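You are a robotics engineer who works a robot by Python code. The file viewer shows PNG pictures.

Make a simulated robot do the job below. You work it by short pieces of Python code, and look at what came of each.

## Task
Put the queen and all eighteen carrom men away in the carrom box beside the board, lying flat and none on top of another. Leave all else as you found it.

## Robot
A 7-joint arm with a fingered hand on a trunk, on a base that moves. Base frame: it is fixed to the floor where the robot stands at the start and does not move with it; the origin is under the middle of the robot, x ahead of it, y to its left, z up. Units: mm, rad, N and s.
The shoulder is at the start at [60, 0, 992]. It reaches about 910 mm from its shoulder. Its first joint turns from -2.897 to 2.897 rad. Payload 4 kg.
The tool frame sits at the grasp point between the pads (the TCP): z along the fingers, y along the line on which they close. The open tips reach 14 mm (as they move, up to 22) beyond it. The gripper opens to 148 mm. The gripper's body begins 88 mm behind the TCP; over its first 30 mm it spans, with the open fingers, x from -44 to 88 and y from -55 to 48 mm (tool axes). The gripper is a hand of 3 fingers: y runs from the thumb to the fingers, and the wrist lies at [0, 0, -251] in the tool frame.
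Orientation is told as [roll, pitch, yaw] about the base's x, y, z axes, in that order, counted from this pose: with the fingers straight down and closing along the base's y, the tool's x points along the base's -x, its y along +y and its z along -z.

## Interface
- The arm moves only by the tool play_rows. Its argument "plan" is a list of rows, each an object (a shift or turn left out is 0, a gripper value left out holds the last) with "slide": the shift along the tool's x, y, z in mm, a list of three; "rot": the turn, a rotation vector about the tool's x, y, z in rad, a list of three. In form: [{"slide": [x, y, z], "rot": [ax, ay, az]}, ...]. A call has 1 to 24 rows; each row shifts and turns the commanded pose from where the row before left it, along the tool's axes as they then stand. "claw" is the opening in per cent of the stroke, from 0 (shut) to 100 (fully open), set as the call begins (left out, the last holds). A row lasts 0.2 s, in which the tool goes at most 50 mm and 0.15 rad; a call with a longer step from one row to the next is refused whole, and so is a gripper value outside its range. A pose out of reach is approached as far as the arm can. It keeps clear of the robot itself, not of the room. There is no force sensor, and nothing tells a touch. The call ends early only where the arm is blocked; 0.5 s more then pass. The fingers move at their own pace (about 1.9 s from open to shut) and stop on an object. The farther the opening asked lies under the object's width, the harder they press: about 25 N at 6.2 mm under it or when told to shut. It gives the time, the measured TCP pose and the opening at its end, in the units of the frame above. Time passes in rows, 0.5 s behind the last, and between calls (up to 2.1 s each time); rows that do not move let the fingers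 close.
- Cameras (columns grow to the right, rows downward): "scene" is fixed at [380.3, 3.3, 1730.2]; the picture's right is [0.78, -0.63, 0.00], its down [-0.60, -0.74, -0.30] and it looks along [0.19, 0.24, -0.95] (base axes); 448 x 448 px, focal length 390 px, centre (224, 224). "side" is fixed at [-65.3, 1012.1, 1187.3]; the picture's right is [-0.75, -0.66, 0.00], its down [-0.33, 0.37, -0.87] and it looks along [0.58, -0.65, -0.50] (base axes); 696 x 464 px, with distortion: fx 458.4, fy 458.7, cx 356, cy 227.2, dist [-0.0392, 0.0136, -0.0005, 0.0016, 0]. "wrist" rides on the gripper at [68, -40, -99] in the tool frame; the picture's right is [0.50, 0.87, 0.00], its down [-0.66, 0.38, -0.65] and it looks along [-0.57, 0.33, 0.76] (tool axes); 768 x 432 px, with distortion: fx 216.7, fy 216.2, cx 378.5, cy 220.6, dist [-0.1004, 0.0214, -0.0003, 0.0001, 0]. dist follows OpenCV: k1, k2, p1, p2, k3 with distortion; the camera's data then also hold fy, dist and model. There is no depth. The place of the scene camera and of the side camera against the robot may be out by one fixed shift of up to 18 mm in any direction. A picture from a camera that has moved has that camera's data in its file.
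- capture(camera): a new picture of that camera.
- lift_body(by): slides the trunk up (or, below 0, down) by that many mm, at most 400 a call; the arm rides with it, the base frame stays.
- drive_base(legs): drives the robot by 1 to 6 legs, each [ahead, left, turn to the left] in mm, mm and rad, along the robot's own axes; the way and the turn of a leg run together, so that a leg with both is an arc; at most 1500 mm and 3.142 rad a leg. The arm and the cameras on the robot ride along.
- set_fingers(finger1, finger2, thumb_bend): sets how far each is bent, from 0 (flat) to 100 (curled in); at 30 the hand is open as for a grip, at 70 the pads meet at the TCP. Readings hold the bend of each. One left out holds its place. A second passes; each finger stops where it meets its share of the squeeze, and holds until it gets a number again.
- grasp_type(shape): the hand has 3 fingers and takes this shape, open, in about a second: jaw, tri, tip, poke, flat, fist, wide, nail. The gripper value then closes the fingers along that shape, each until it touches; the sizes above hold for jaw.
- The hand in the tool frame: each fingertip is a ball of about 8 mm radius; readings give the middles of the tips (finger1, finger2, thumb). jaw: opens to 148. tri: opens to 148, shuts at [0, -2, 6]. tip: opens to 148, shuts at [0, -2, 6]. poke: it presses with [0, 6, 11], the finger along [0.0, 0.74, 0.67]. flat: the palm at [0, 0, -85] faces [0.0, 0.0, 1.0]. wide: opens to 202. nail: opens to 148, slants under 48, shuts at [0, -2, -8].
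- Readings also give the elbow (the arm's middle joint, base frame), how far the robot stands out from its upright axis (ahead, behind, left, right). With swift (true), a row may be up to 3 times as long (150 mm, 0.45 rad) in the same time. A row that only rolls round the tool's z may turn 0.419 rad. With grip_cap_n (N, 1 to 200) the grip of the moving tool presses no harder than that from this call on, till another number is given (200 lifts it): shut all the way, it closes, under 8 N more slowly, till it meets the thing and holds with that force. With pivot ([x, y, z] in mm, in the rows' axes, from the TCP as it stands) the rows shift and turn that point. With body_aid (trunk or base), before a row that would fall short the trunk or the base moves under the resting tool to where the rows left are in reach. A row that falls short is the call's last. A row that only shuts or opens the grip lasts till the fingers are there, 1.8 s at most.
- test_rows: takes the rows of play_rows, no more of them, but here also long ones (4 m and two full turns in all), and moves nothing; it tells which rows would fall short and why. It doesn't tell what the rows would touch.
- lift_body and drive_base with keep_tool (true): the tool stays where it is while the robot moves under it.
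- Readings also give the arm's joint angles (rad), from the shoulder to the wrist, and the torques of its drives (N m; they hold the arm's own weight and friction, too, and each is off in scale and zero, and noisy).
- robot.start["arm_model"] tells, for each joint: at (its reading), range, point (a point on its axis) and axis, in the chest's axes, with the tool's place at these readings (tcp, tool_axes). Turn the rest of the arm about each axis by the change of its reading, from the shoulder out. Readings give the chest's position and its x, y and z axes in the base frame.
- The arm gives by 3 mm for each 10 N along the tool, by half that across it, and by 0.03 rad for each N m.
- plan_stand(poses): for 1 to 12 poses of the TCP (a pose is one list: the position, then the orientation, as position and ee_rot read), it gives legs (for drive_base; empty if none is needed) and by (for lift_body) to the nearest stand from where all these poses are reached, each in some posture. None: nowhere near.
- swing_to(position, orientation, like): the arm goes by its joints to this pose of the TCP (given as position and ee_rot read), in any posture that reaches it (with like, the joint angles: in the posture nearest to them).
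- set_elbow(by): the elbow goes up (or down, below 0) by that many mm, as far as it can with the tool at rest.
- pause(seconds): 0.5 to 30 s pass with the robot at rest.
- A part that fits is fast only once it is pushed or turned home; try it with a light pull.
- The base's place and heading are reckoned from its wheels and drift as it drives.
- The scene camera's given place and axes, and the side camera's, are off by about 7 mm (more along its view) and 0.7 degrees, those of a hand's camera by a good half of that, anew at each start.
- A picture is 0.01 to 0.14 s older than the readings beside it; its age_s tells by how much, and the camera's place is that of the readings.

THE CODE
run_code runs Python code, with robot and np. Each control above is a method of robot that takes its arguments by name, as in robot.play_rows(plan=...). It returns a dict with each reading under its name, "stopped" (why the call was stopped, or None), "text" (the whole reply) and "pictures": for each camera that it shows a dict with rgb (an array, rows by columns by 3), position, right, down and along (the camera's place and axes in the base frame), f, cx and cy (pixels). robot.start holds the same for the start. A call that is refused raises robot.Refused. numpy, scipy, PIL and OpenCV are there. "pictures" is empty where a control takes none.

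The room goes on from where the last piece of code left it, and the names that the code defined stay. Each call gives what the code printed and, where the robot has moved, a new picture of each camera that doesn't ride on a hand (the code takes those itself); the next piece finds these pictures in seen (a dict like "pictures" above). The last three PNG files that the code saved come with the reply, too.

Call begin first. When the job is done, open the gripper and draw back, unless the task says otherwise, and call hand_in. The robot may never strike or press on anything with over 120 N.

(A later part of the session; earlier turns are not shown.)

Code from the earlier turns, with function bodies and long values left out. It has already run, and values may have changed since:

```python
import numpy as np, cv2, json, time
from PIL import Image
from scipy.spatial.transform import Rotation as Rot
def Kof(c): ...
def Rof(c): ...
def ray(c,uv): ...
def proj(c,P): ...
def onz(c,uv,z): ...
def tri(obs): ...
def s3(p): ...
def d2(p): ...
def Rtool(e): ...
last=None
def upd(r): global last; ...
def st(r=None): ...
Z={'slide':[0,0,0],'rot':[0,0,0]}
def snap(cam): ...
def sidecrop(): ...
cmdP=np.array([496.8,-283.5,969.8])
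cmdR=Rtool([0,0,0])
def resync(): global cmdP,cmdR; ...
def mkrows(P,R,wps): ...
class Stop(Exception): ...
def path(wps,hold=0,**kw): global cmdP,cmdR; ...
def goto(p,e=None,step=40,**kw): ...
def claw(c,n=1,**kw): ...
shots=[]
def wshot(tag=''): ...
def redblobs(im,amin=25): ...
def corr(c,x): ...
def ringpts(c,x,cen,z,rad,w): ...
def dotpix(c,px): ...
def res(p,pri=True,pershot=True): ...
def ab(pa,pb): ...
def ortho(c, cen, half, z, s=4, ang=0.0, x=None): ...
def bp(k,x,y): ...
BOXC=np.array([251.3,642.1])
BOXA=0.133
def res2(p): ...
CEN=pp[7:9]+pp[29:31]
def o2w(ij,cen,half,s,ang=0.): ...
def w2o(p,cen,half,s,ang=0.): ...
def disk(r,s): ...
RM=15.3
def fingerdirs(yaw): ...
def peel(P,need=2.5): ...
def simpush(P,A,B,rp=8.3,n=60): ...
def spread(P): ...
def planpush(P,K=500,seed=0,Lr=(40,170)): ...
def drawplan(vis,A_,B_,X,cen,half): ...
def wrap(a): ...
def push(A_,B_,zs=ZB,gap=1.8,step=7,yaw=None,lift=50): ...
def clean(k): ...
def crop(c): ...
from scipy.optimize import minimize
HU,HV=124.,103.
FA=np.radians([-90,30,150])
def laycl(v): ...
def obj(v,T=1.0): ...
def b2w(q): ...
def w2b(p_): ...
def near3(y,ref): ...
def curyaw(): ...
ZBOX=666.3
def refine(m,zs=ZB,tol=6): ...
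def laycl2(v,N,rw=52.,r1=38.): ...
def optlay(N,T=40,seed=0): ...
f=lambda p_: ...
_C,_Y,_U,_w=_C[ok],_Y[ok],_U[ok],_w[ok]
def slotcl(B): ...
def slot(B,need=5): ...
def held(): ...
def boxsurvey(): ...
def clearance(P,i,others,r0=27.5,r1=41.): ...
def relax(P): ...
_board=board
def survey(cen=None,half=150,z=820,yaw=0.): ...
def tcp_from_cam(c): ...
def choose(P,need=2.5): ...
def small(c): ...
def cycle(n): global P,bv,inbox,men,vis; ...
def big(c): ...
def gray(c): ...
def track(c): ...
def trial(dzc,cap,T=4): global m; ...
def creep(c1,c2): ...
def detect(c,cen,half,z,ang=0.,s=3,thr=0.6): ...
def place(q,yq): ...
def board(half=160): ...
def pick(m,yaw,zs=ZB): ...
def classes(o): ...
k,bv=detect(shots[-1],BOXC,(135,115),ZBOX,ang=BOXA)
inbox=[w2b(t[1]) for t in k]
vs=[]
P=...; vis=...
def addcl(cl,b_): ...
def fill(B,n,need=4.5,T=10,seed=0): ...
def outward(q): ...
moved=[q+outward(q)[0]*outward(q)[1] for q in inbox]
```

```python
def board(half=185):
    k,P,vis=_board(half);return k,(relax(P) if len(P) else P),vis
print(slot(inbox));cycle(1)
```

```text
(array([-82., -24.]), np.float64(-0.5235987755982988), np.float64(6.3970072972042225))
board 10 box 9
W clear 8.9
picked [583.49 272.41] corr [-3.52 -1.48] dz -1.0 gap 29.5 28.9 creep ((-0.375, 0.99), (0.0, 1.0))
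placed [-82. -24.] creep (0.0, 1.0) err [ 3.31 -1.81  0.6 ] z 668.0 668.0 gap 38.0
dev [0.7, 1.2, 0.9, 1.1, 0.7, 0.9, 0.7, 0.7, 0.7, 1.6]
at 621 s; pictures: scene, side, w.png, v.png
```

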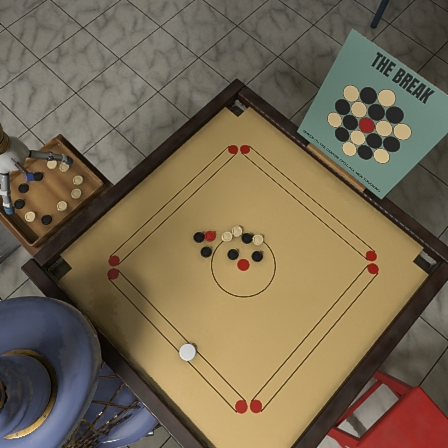

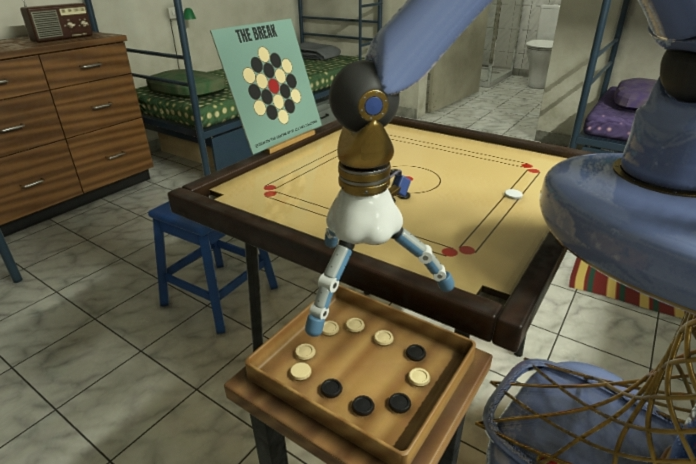

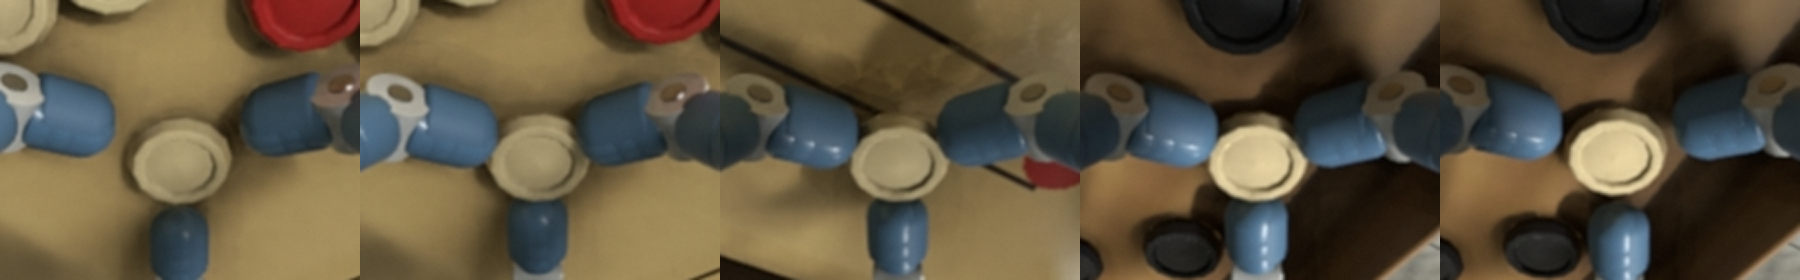

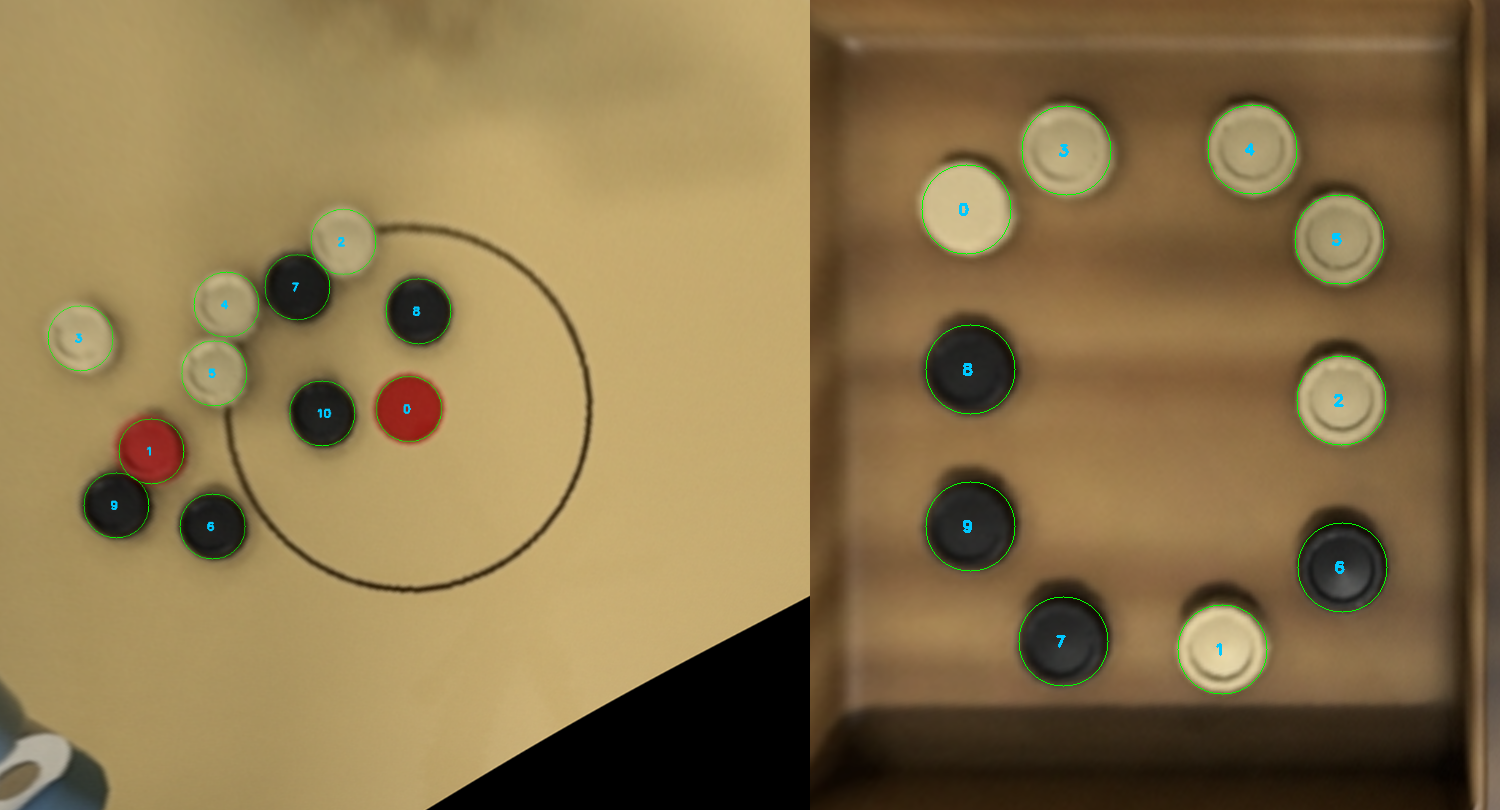

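```python
ss=[s for s in shots[-60:] if s['tag'] in('boxs','survey','hover','carry')]
eP=np.array([(s['tp']+s['position']-s['cR']@np.array([68,-39.6,-99.3]))/2-s['cP'] for s in ss]);eR=np.array([Rot.from_matrix(s['tR']@s['cR'].T).as_rotvec() for s in ss])
print(eP.mean(0),eP.std(0),eR.mean(0)*1000,eR.std(0)*1000)
cmdP=cmdP+np.array([eP.mean(0)[0],eP.mean(0)[1],0]);cmdR=Rot.from_rotvec(eR.mean(0)).as_matrix()@cmdR
def boxpush(q,margin=7):
    n,d=outward(q);d+=6-margin
    yaw={(-1,0):np.pi/2,(0,1):0,(1,0):-np.pi/2,(0,-1):-np.pi}[(int(n[0]),int(n[1]))]+BOXA
    a=b2w(q-n*29);b=b2w(q+n*(d-23));u=(b-a)/np.linalg.norm(b-a)
    if abs(wrap(curyaw()-yaw))>0.1:
        goto((*cmdP[:2],770),None,step=25);goto((*BOXC,770),None);goto((*BOXC,770),yaw)
    goto((*a,712),yaw,step=20,hold=1)
    c0=wshot();tip=np.array(last['fingertips'][2]);err=(np.array(last['position'])+tcp_from_cam(c0))/2-cmdP
    off=(Rtool([0,0,yaw])@tip)[:2]+np.clip(err[:2],-3,3)*.7;z=ZBOX+tip[2]+8+2.0
    goto((*(a-off),z),yaw,step=7,hold=1);e1=np.array(last['position'])-cmdP;c1=wshot()
    goto((*(b-off),z),yaw,step=4,hold=1);e2=np.array(last['position'])-cmdP;c2=wshot()
    path([((*(b-off-u*5),z),yaw,5),((*(b-off-u*5),712),yaw,12)])
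    print(q,'d',round(d,1),'tip',tip,e1,e2,last['joint angles'],last['elbow'])
    return c1,c2
upd(robot.grasp_type(shape='poke'));upd(robot.play_rows(plan=[Z]*5,grip_cap_n=200));st()
todo=[np.array(q) for q in inbox];ims=[]
for q in [q for q in todo if outward(q)[0][0]==-1]: ims+=boxpush(q)
Image.fromarray(np.vstack([np.hstack([c['rgb'] for c in ims[i:i+2]]) for i in (0,2)])).save('w.png')
```

```text
[ 2.04 -0.92  0.59] [0.53 0.82 0.61] [-0.1   1.82  0.97] [2.52 1.97 2.63]
t 623.6 pos [254.5, 634.3, 801.6] rot [0.005, 0.005, 1.183] gap 0.0 tips [[15.6, 8.9, -33.4], [-17.4, 8.4, -31.8], [0.5, 0.3, 5.8]] chestz 1051.5
[-81.5 -22.5] d 20.2 tip [0.5 0.3 5.8] [ 0.27 -0.13  1.4 ] [-0.56  0.45  0.3 ] [-1.203, 0.89, -0.014, 1.782, 0.028, 0.473, -2.101] [112.0, 444.9, 1236.6]
[-78.83  30.5 ] d 22.9 tip [0.5 0.3 5.8] [ 0.85 -0.32  0.1 ] [ 0.97  0.91 -0.3 ] [-1.258, 0.972, -0.021, 1.573, 0.03, 0.595, -2.049] [105.0, 462.4, 1212.2]
at 638 s; pictures: scene, side, w.png
```

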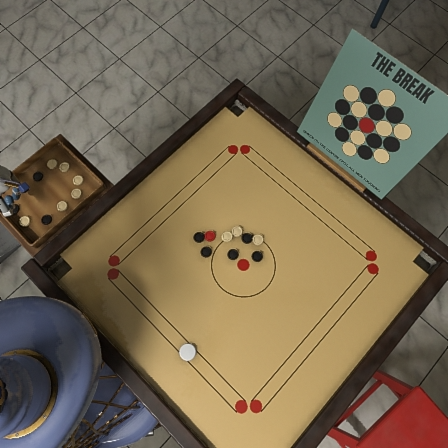

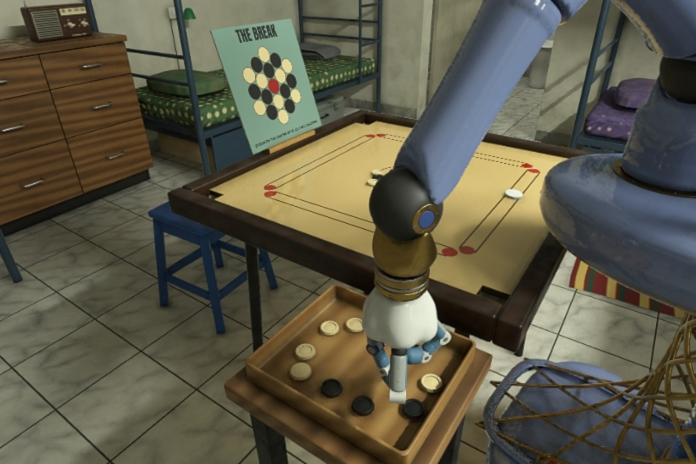

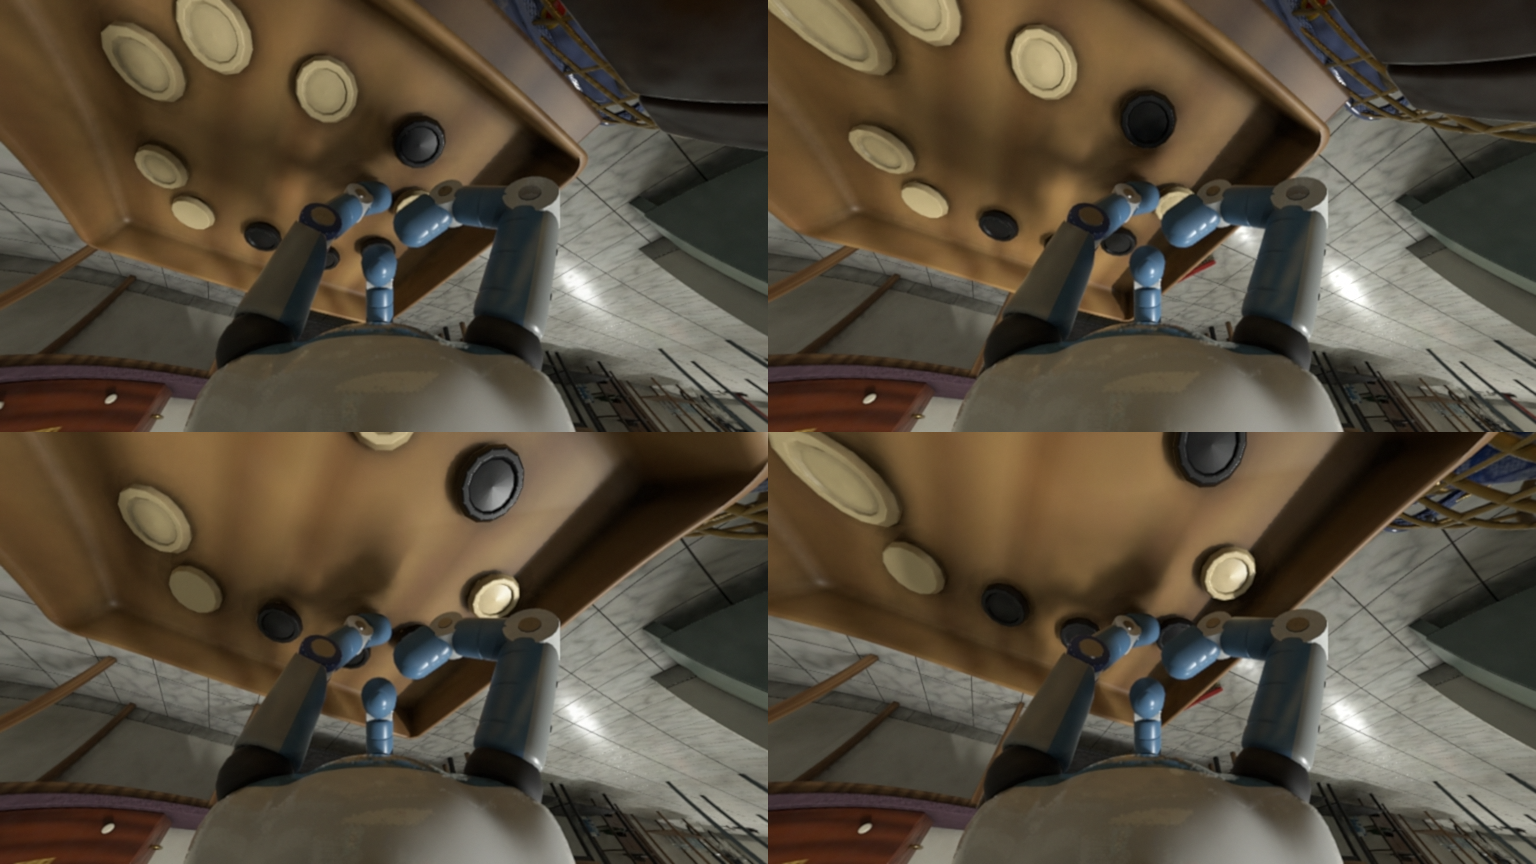

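```python
for nn in ((0,1),(1,0),(0,-1)):
    for q in sorted([q for q in todo if tuple(outward(q)[0])==nn],key=lambda q:q[0]+q[1]): boxpush(q)
goto((*cmdP[:2],790),None,step=25);path([((*BOXC,790),-1.6),((*BOXC,790),0.)])
k,bv,c=boxsurvey();inbox=[w2b(t[1]) for t in k];print(len(k),np.array(inbox),last['elbow'])
Image.fromarray(bv).save('v.png')
```

```text
[-40.5  61.5] d 19.2 tip [0.5 0.3 5.8] [1.1  0.44 0.8 ] [-0.16 -0.83  0.2 ] [-1.429, 1.084, -0.356, 1.398, 0.475, 0.744, -0.805] [68.3, 487.5, 1180.4]
[11.83 61.5 ] d 19.2 tip [0.5 0.3 5.8] [-0.07 -0.29  0.5 ] [ 0.97 -0.57  0.1 ] [-1.333, 1.155, -0.368, 1.243, 0.466, 0.826, -0.85] [98.9, 489.6, 1156.7]
[65.17 62.83] d 17.9 tip [0.5 0.3 5.8] [ 0.45 -0.95  0.6 ] [ 0.22 -0.71  1.2 ] [-1.236, 1.243, -0.38, 1.04, 0.456, 0.935, -0.878] [131.6, 484.2, 1128.8]
[ 85.17 -32.5 ] d 16.5 tip [-0.2  0.   5.7] [0.97 0.02 1.8 ] [-0.06 -2.77  0.4 ] [-1.34, 1.161, -0.641, 1.41, 0.822, 0.846, 0.298] [106.6, 486.4, 1160.4]
[84.83 29.5 ] d 16.9 tip [-0.2  0.   5.7] [1.81 0.74 0.1 ] [ 1.04 -0.39 -1.1 ] [-1.361, 1.286, -0.693, 1.133, 0.827, 0.99, 0.461] [105.6, 496.5, 1120.2]
[-54.17 -62.5 ] d 18.2 tip [-0.2  0.   5.7] [ 1.02  0.41 -0.2 ] [ 0.61 -0.51 -0.8 ] [-1.773, 1.127, -0.86, 1.847, 1.218, 0.82, 1.67] [-25.6, 491.1, 1177.6]
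[  1.5  -62.17] d 18.5 tip [-0.2  0.   5.7] [ 2.17 -0.33 -0.3 ] [ 1.42 -0.81  0.3 ] [-1.644, 1.176, -0.881, 1.712, 1.175, 0.883, 1.655] [14.2, 497.6, 1157.4]
[ 55.17 -61.5 ] d 19.2 tip [-0.2  0.   5.7] [ 0.39 -0.33 -0.4 ] [ 1.05 -0.36 -0.8 ] [-1.524, 1.253, -0.904, 1.545, 1.157, 0.953, 1.66] [57.2, 503.1, 1139.5]
10 [[ 63.83  79.17]
 [  1.5  -79.5 ]
 [ 54.83 -78.5 ]
 [100.5  -32.5 ]
 [101.17  22.83]
 [-99.5  -21.83]
 [-98.83  29.5 ]
 [-54.17 -79.17]
 [-42.5   79.5 ]
 [  9.5   79.17]] [112.0, 428.5, 1261.0]
at 702 s; pictures: scene, side, v.png
```

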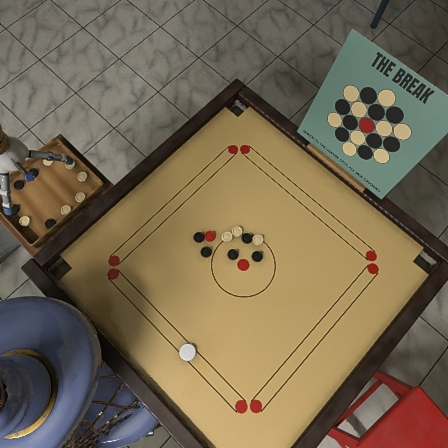

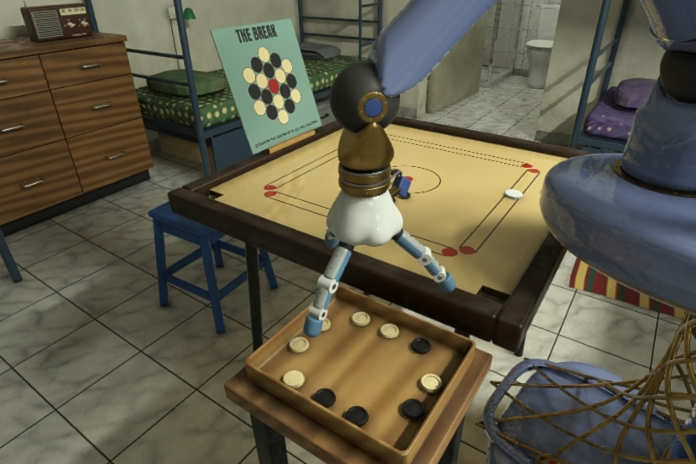

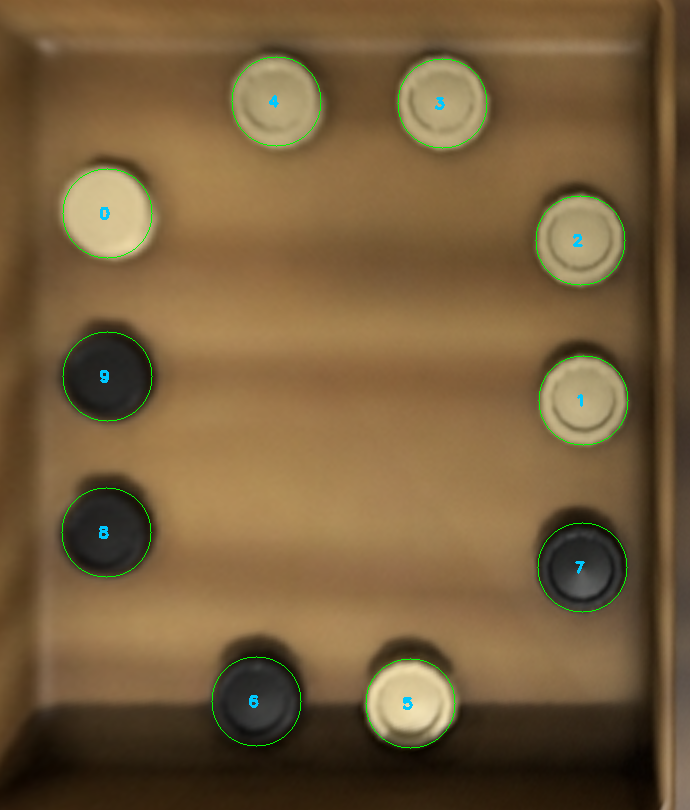

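```python
def cl3(v,N,B):
    Q=v[:2*N].reshape(N,2);y=v[2*N:];a=y[:,None]+FA;U=np.stack([np.cos(a),np.sin(a)],-1)
    E=Q[:,None]+52*U;wall=np.r_[(HU-np.abs(E[...,0])-9.5).ravel(),(HV-np.abs(E[...,1])-9.5).ravel()]-1
    A=np.vstack([B,Q]);ii,jj=np.nonzero(np.arange(len(A))[None]<len(B)+np.arange(N)[:,None]);D=A[jj]-Q[ii];Ui=U[ii]
    t=np.clip((Ui*D[:,None]).sum(-1),21,39);f=np.linalg.norm(Ui*t[...,None]-D[:,None],axis=-1)-23.6
    return np.r_[wall,f.ravel(),np.linalg.norm(D,axis=1)-30.6]
def polish(L,B):
    N=len(L);v=np.r_[np.array([l[0] for l in L]).ravel(),[l[1] for l in L]];S=np.r_[np.ones(2*N),np.full(N,1/30)];B=np.array(B)
    def ob(w):
        c=cl3(w*S,N,B);m=c.min();return -(m-.4*np.log(np.exp(-(c-m)/.4).sum()))
    v=minimize(ob,v/S,method='L-BFGS-B',options={'maxiter':120}).x*S
    return cl3(v,N,B).min(),[(v[2*i:2*i+2],v[2*N+i]) for i in range(N)]
res_=[]
for sd_ in range(14):
    L=fill(inbox,7,need=3.5+(sd_%3)*.5,T=4,seed=sd_)
    if len(L)>=9: res_.append(polish(L[:9],inbox))
res_.sort(key=lambda t:-t[0]);print([round(float(r[0]),1) for r in res_]);PLAN=res_[0][1]
v=bv.copy();g=lambda q:w2o(b2w(q),BOXC,(135,115),3,BOXA)
for i,(q,y) in enumerate(PLAN):
    cv2.circle(v,g(q),45,(255,255,255),2);cv2.putText(v,str(i),g(q),0,.7,(255,0,0),2)
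    for a in y+FA: cv2.line(v,g(q+21*np.array([np.cos(a),np.sin(a)])),g(q+39*np.array([np.cos(a),np.sin(a)])),(0,120,255),2)
Image.fromarray(v).save('v.png')
```

```text
[7.6, 7.6, 7.6, 7.3, 7.3, 7.3, 7.2, 7.2, 7.2, 6.4, 6.1, 6.1, 6.0, 5.8]
at 702 s; pictures: v.png
```

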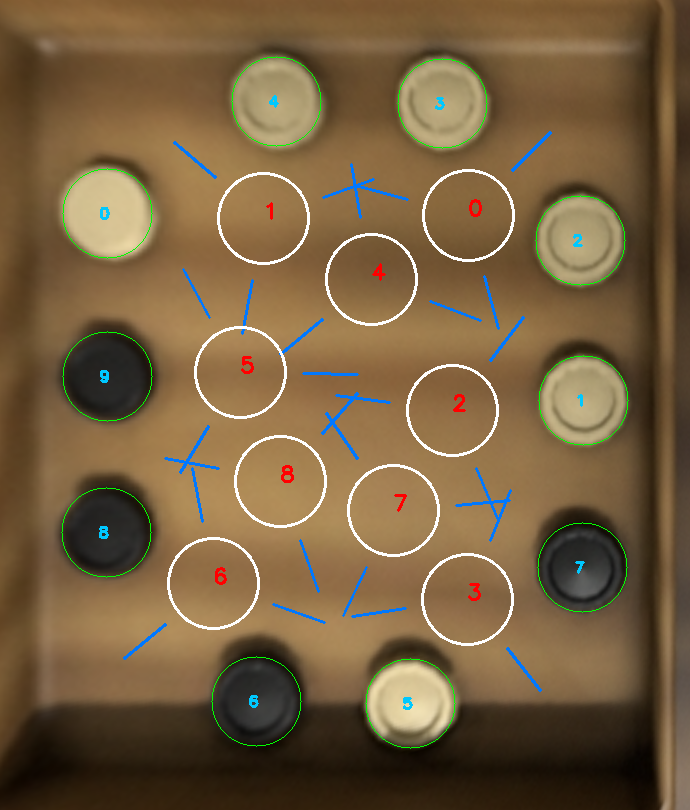

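```python
def slot(B,need=3.5):
    n=len(B)-10
    if n>=len(PLAN): return None
    q,y=PLAN[n];c=cl3(np.r_[q,y],1,np.array(B)).min();print('slot',n,q,'clear',round(c,1))
    return (q,y,c) if c>=need else None
cycle(3)
```

```text
slot 0 [ 63.22 -41.04] clear 7.6
board 9 box 10
B clear 7.4
picked [595.82 119.41] corr [-1.8  -1.29] dz -0.8 gap 29.4 29.4 creep ((-0.125, 0.99), (0.0, 0.99))
Traceback (most recent call last):
  File "code51", line 7, in <module>
    cycle(3)
    ~~~~~^^^
  File "code35", line 42, in cycle
    cs=pick(P[ch[2]],ch[1]);cs+=place(s[0],s[1]);rows.append(np.hstack([small(c) for c in cs]))
                                ~~~~~^^^^^^^^^^^
  File "code41", line 8, in place
    goto((*mid,701),yb,step=5,hold=1);claw(28,2,grip_cap_n=200);goto((*mid,740),yb,step=10);raise Stop(f'creeping {cr}')
                                                                                            ^^^^^^^^^^^^^^^^^^^^^^^^^^^^
Stop: creeping (-0.375, 0.98)
at 724 s; pictures: scene, side, v.png
```

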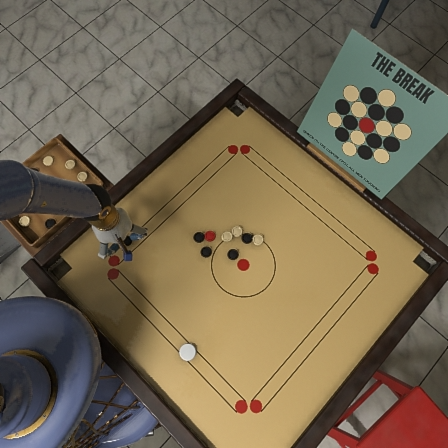

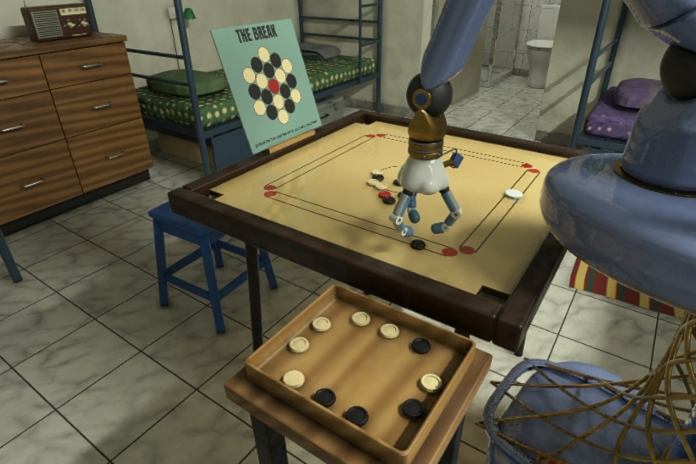

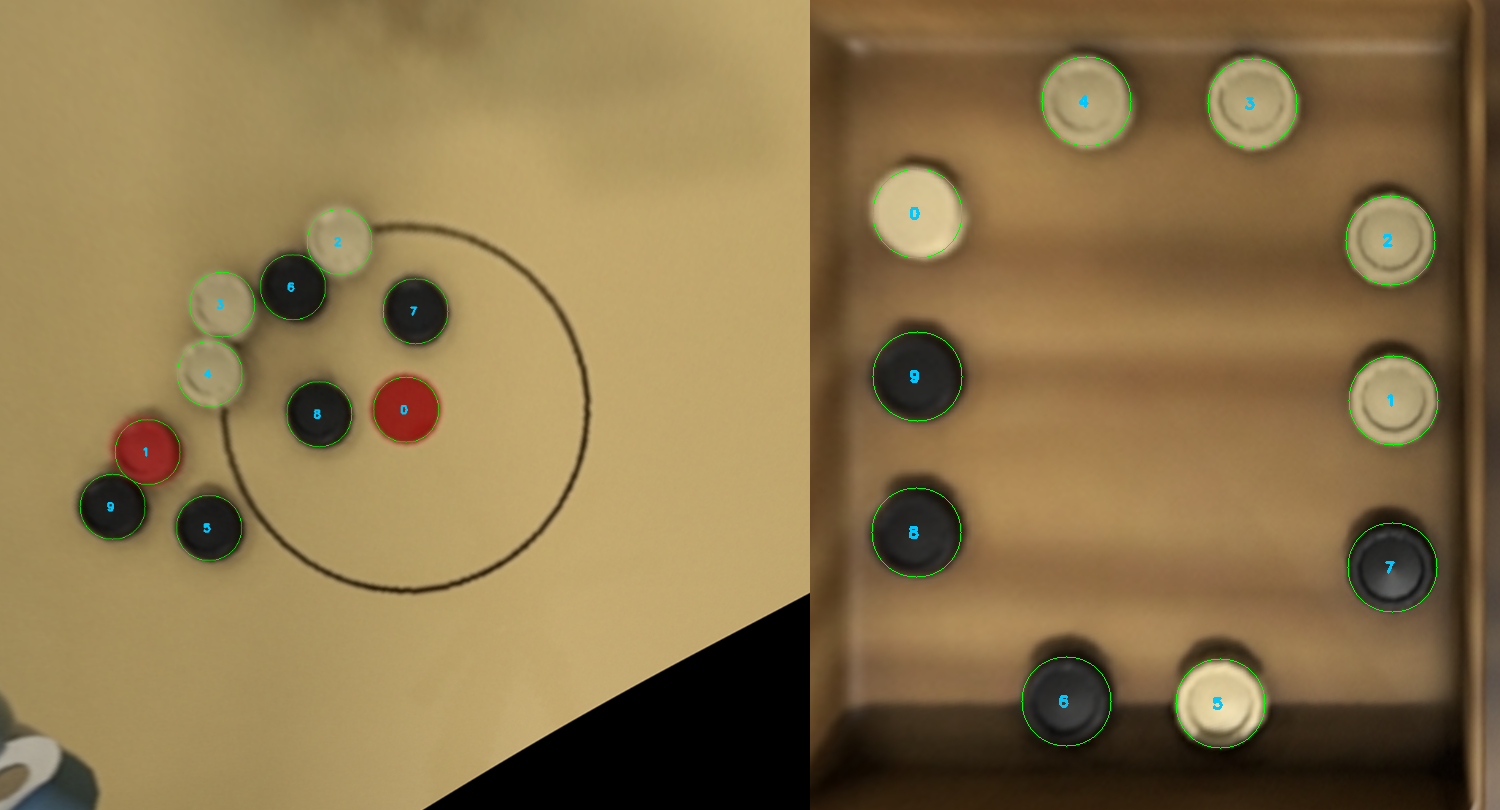

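```python
_place=place;MID=np.array([345,370.])
def place(q,yq):
    for a in range(3):
        try: return _place(q,yq)
        except Stop as e:
            if not str(e).startswith('creeping') or a==2: raise
            print(e);m,c=refine(MID,tol=10);pick(m,curyaw())
m,c=refine(MID,tol=10);s=slot(inbox)
cs=pick(m,curyaw());cs+=place(s[0],s[1])
k,bv,c=boxsurvey();inbox=[w2b(t[1]) for t in k];print(len(inbox))
if len(inbox)==11: cycle(2)
```

```text
slot 0 [ 63.22 -41.04] clear 7.6
picked [348.17 369.83] corr [-0.43  0.69] dz -0.2 gap 29.4 28.9 creep ((-0.25, 0.97), (0.0, 0.98))
placed [ 63.22 -41.04] creep (0.0, 0.99) err [ 1.61 -0.67 -1.05] z 667.0 667.0 gap 38.1
11
slot 1 [62.25 27.09] clear 8.3
board 8 box 11
B clear 5.5
picked [496.49 212.07] corr [0.01 0.19] dz -0.3 gap 28.6 28.2 creep ((0.0, 0.97), (0.0, 0.99))
placed [62.25 27.09] creep (-0.25, 0.98) err [ 2.04 -0.5  -0.7 ] z 665.3 665.3 gap 37.2
dev [1.7, 2.0, 1.7, 1.7, 1.7, 2.4, 2.3, 2.0, 1.7, 1.7, 2.0, 0.8]
slot 2 [ -1.78 -35.72] clear 8.2
board 7 box 12
W clear 5.1
picked [628.92 153.31] corr [-4.99  2.42] dz -1.4 gap 28.7 29.1 creep ((-0.125, 0.99), (0.125, 0.99))
placed [ -1.78 -35.72] creep (-0.25, 0.99) err [ 2.22 -0.07 -0.35] z 666.0 666.0 gap 38.2
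dev [2.4, 1.5, 1.9, 2.1, 1.8, 1.4, 1.8, 1.2, 1.8, 2.1, 1.7, 2.1, 2.6]
at 800 s; pictures: scene, side, w.png, v.png
```

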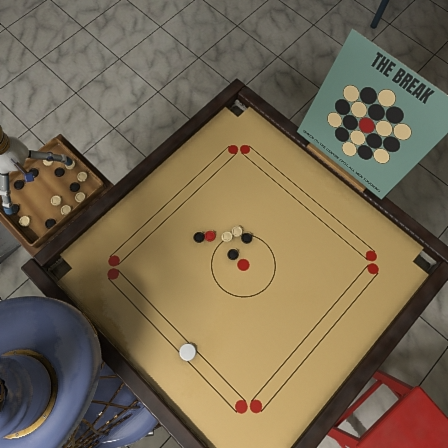

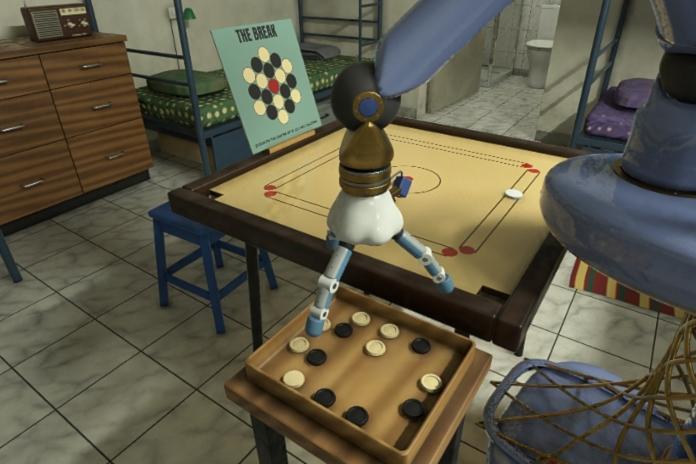

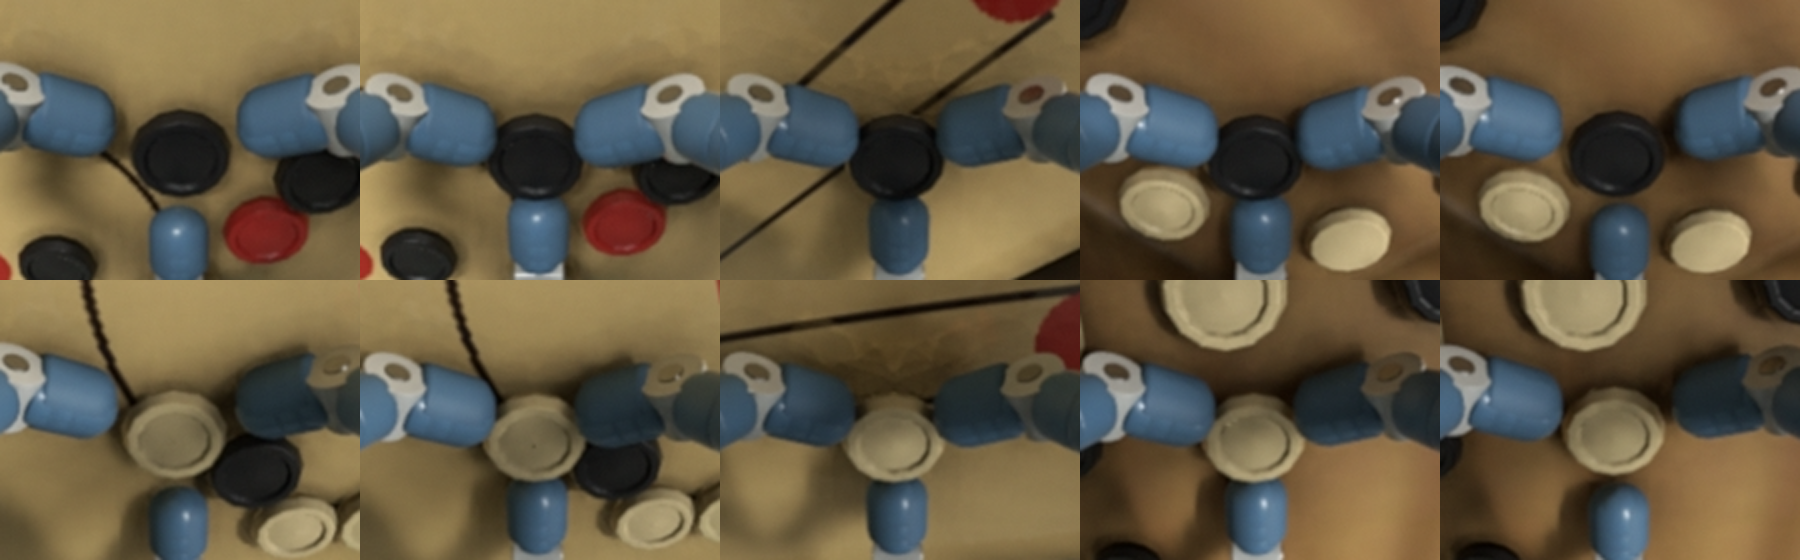

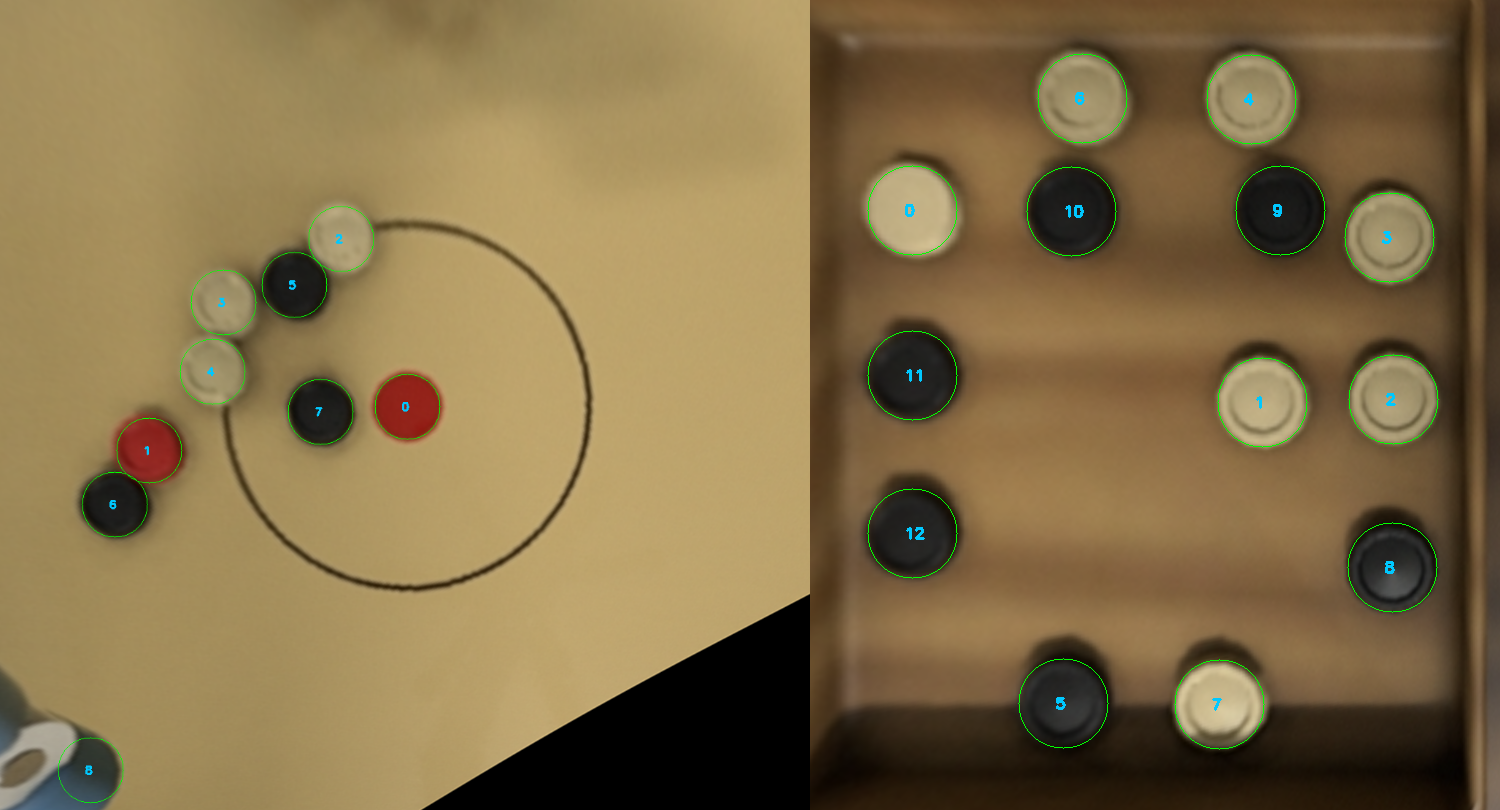

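```python
def board(half=185):
    k,P,vis=_board(half);k=[t for t in k if t[1][0]>440];P=np.array([t[1] for t in k]);return k,(relax(P) if len(P) else P),vis
cycle(3)
```

```text
slot 3 [-64.69 -40.89] clear 8.2
board 6 box 13
B clear 5.1
picked [548.49 164.41] corr [-1.84 -2.72] dz -0.9 gap 28.6 27.7 creep ((-0.25, 0.97), (-0.375, 0.97))
regrip
picked [550.99 159.57] corr [-2.91  1.24] dz -0.4 gap 27.9 27.5 creep ((-0.125, 0.95), (0.0, 0.99))
placed [-64.69 -40.89] creep (0.0, 0.99) err [ 1.24 -0.33  0.8 ] z 666.7 666.7 gap 37.1
dev [1.0, 0.9, 0.7, 0.5, 0.3, 1.4, 0.7, 1.2, 0.7, 0.3, 0.7, 1.0, 1.2, 4.2]
slot 4 [41.78 -8.68] clear 4.5
board 5 box 14
B clear 4.9
picked [507.49 256.96] corr [-0.51  0.63] dz -0.9 gap 28.9 28.5 creep ((-0.25, 0.96), (0.0, 0.99))
placed [41.78 -8.68] creep (-0.25, 0.97) err [ 0.78 -0.78 -0.25] z 666.2 666.2 gap 37.9
dev [0.7, 1.2, 1.2, 1.1, 0.7, 1.3, 1.2, 0.7, 1.1, 1.1, 1.4, 1.0, 0.7, 0.9, 0.9]
slot 5 [10.93 34.82] clear 9.0
board 4 box 15
Q clear 10.1
picked [533.82 239.74] corr [-0.78  0.87] dz 0.1 gap 27.7 27.6 creep ((-0.25, 0.97), (0.0, 0.98))
placed [10.93 34.82] creep (0.0, 0.97) err [ 2.26 -0.7   0.55] z 667.2 667.2 gap 37.0
dev [1.7, 1.4, 1.4, 1.2, 1.7, 0.9, 1.4, 1.7, 1.2, 1.4, 1.2, 1.2, 1.2, 1.4, 1.9, 2.5]
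at 900 s; pictures: scene, side, w.png, v.png
```

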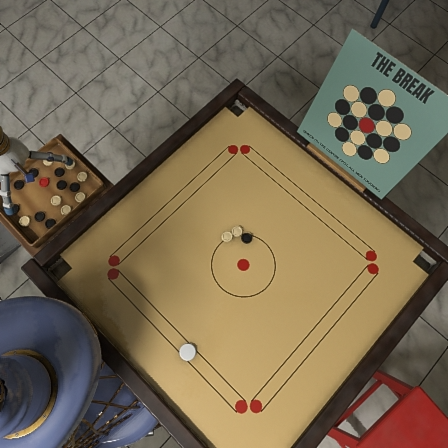

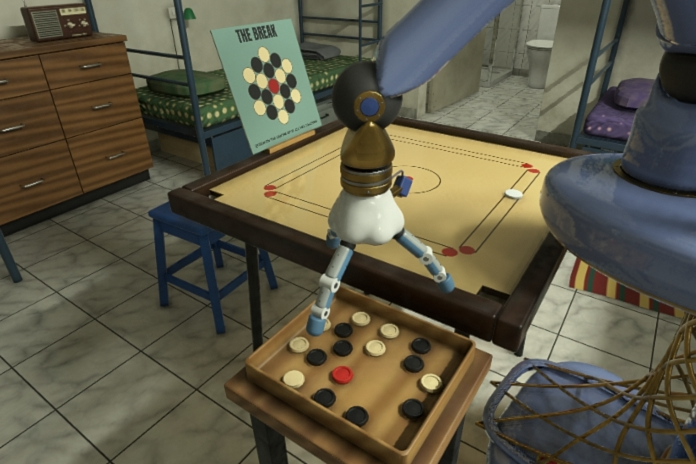

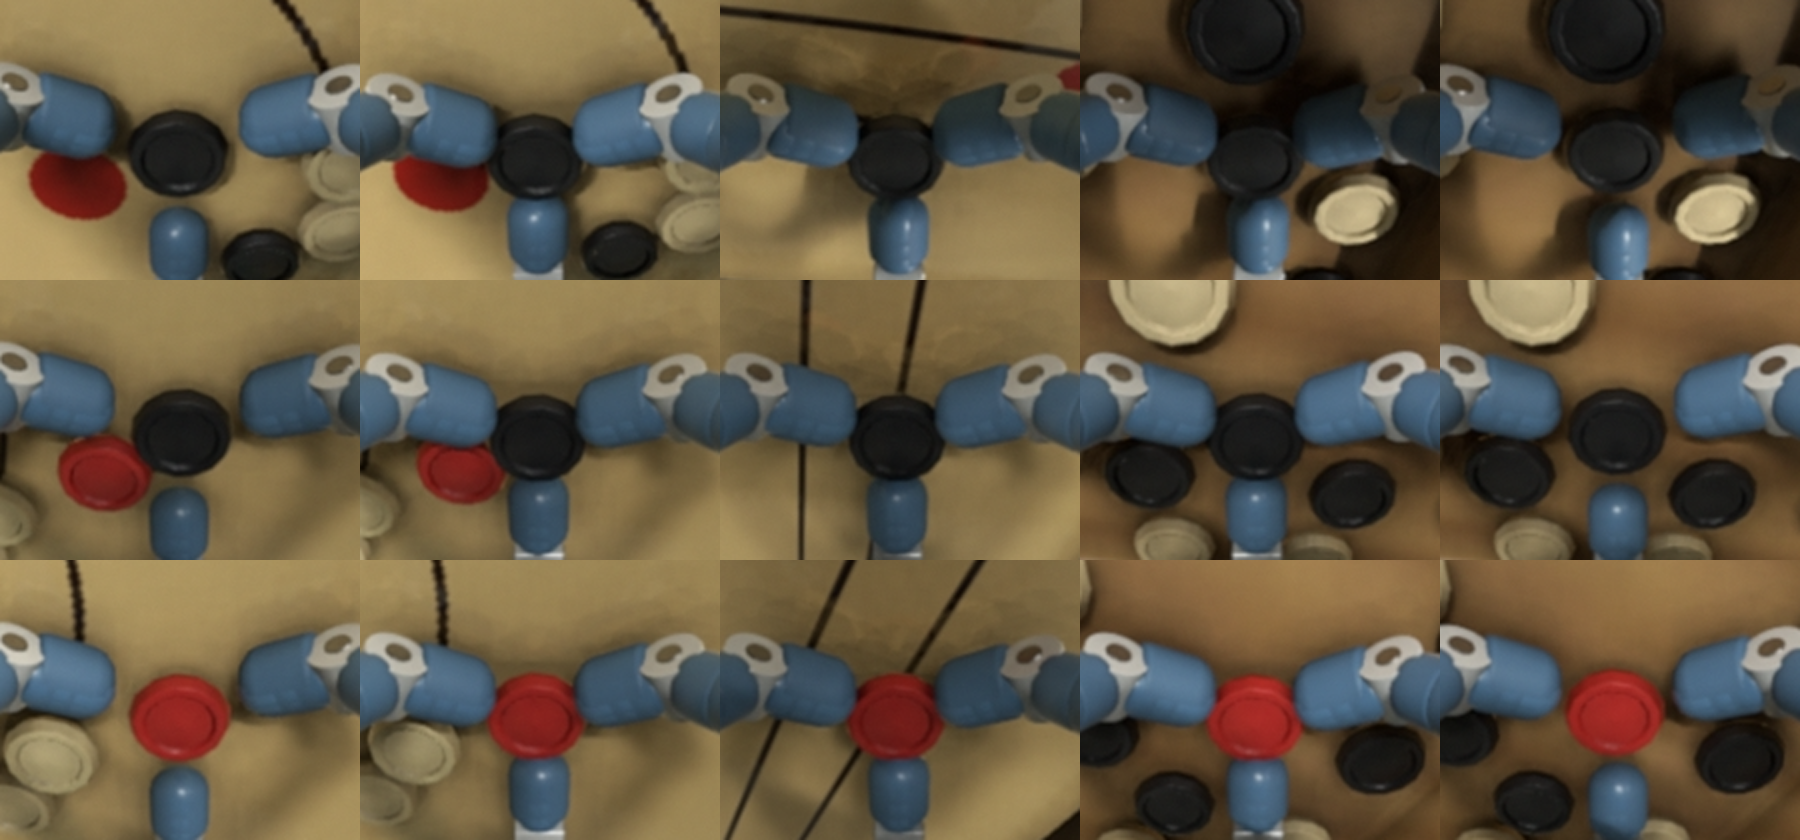

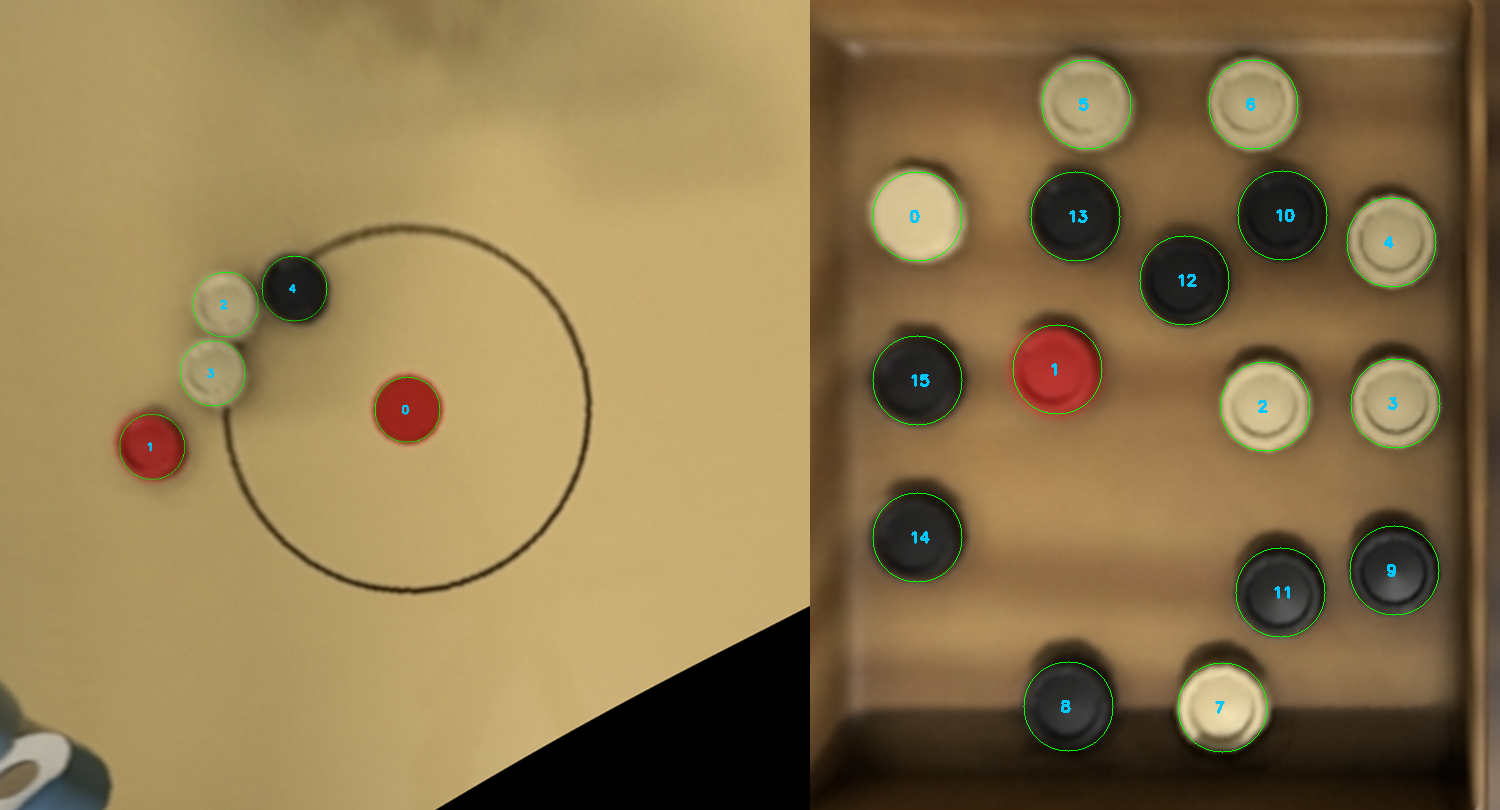

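```python
c_,L=polish(PLAN[6:],inbox);print(c_);PLAN=PLAN[:6]+L
cycle(3)
```

```text
7.26064482565582
slot 6 [-60.75  42.91] clear 9.0
board 3 box 16
W clear 4.6
picked [598.16 204.74] corr [0.27 1.69] dz -1.3 gap 28.0 28.0 creep ((-0.25, 0.99), (0.0, 1.0))
placed [-60.75  42.91] creep (0.0, 1.0) err [ 0.96 -0.62  0.15] z 667.8 667.8 gap 38.2
dev [1.0, 1.0, 1.1, 1.4, 1.1, 1.0, 0.7, 1.7, 1.7, 1.1, 0.7, 1.1, 1.0, 0.7, 1.3, 1.0, 1.4]
slot 7 [-33.1  -17.43] clear 6.2
board 2 box 17
W clear 15.1
picked [567.16 212.07] corr [0.79 1.07] dz -0.1 gap 28.4 28.4 creep ((0.0, 0.99), (0.125, 0.99))
creeping (-0.625, 0.93)
picked [345.83 367.83] corr [-0.48  2.12] dz -0.8 gap 29.2 28.7 creep ((-0.25, 0.96), (-0.25, 0.96))
placed [-33.1  -17.43] creep (0.125, 0.99) err [ 1.06 -1.21  0.3 ] z 667.3 667.3 gap 37.3
dev [0.7, 0.7, 1.2, 0.3, 0.7, 0.5, 0.3, 0.3, 1.4, 1.1, 0.7, 0.0, 0.5, 0.5, 0.7, 1.2, 1.1, 0.4]
slot 8 [-25.68  20.99] clear 8.3
board 1 box 18
B clear 20.0
picked [606.82 173.74] corr [0.56 3.37] dz -0.6 gap 29.1 29.3 creep ((0.0, 0.98), (0.0, 0.99))
placed [-25.68  20.99] creep (0.0, 0.99) err [ 0.65 -1.05  1.  ] z 667.7 667.7 gap 37.9
dev [0.7, 1.5, 1.1, 1.1, 1.1, 1.1, 1.0, 1.1, 0.7, 1.5, 1.3, 1.1, 1.0, 1.1, 1.1, 1.2, 1.2, 1.2, 3.3]
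at 1002 s; pictures: scene, side, w.png, v.png
```

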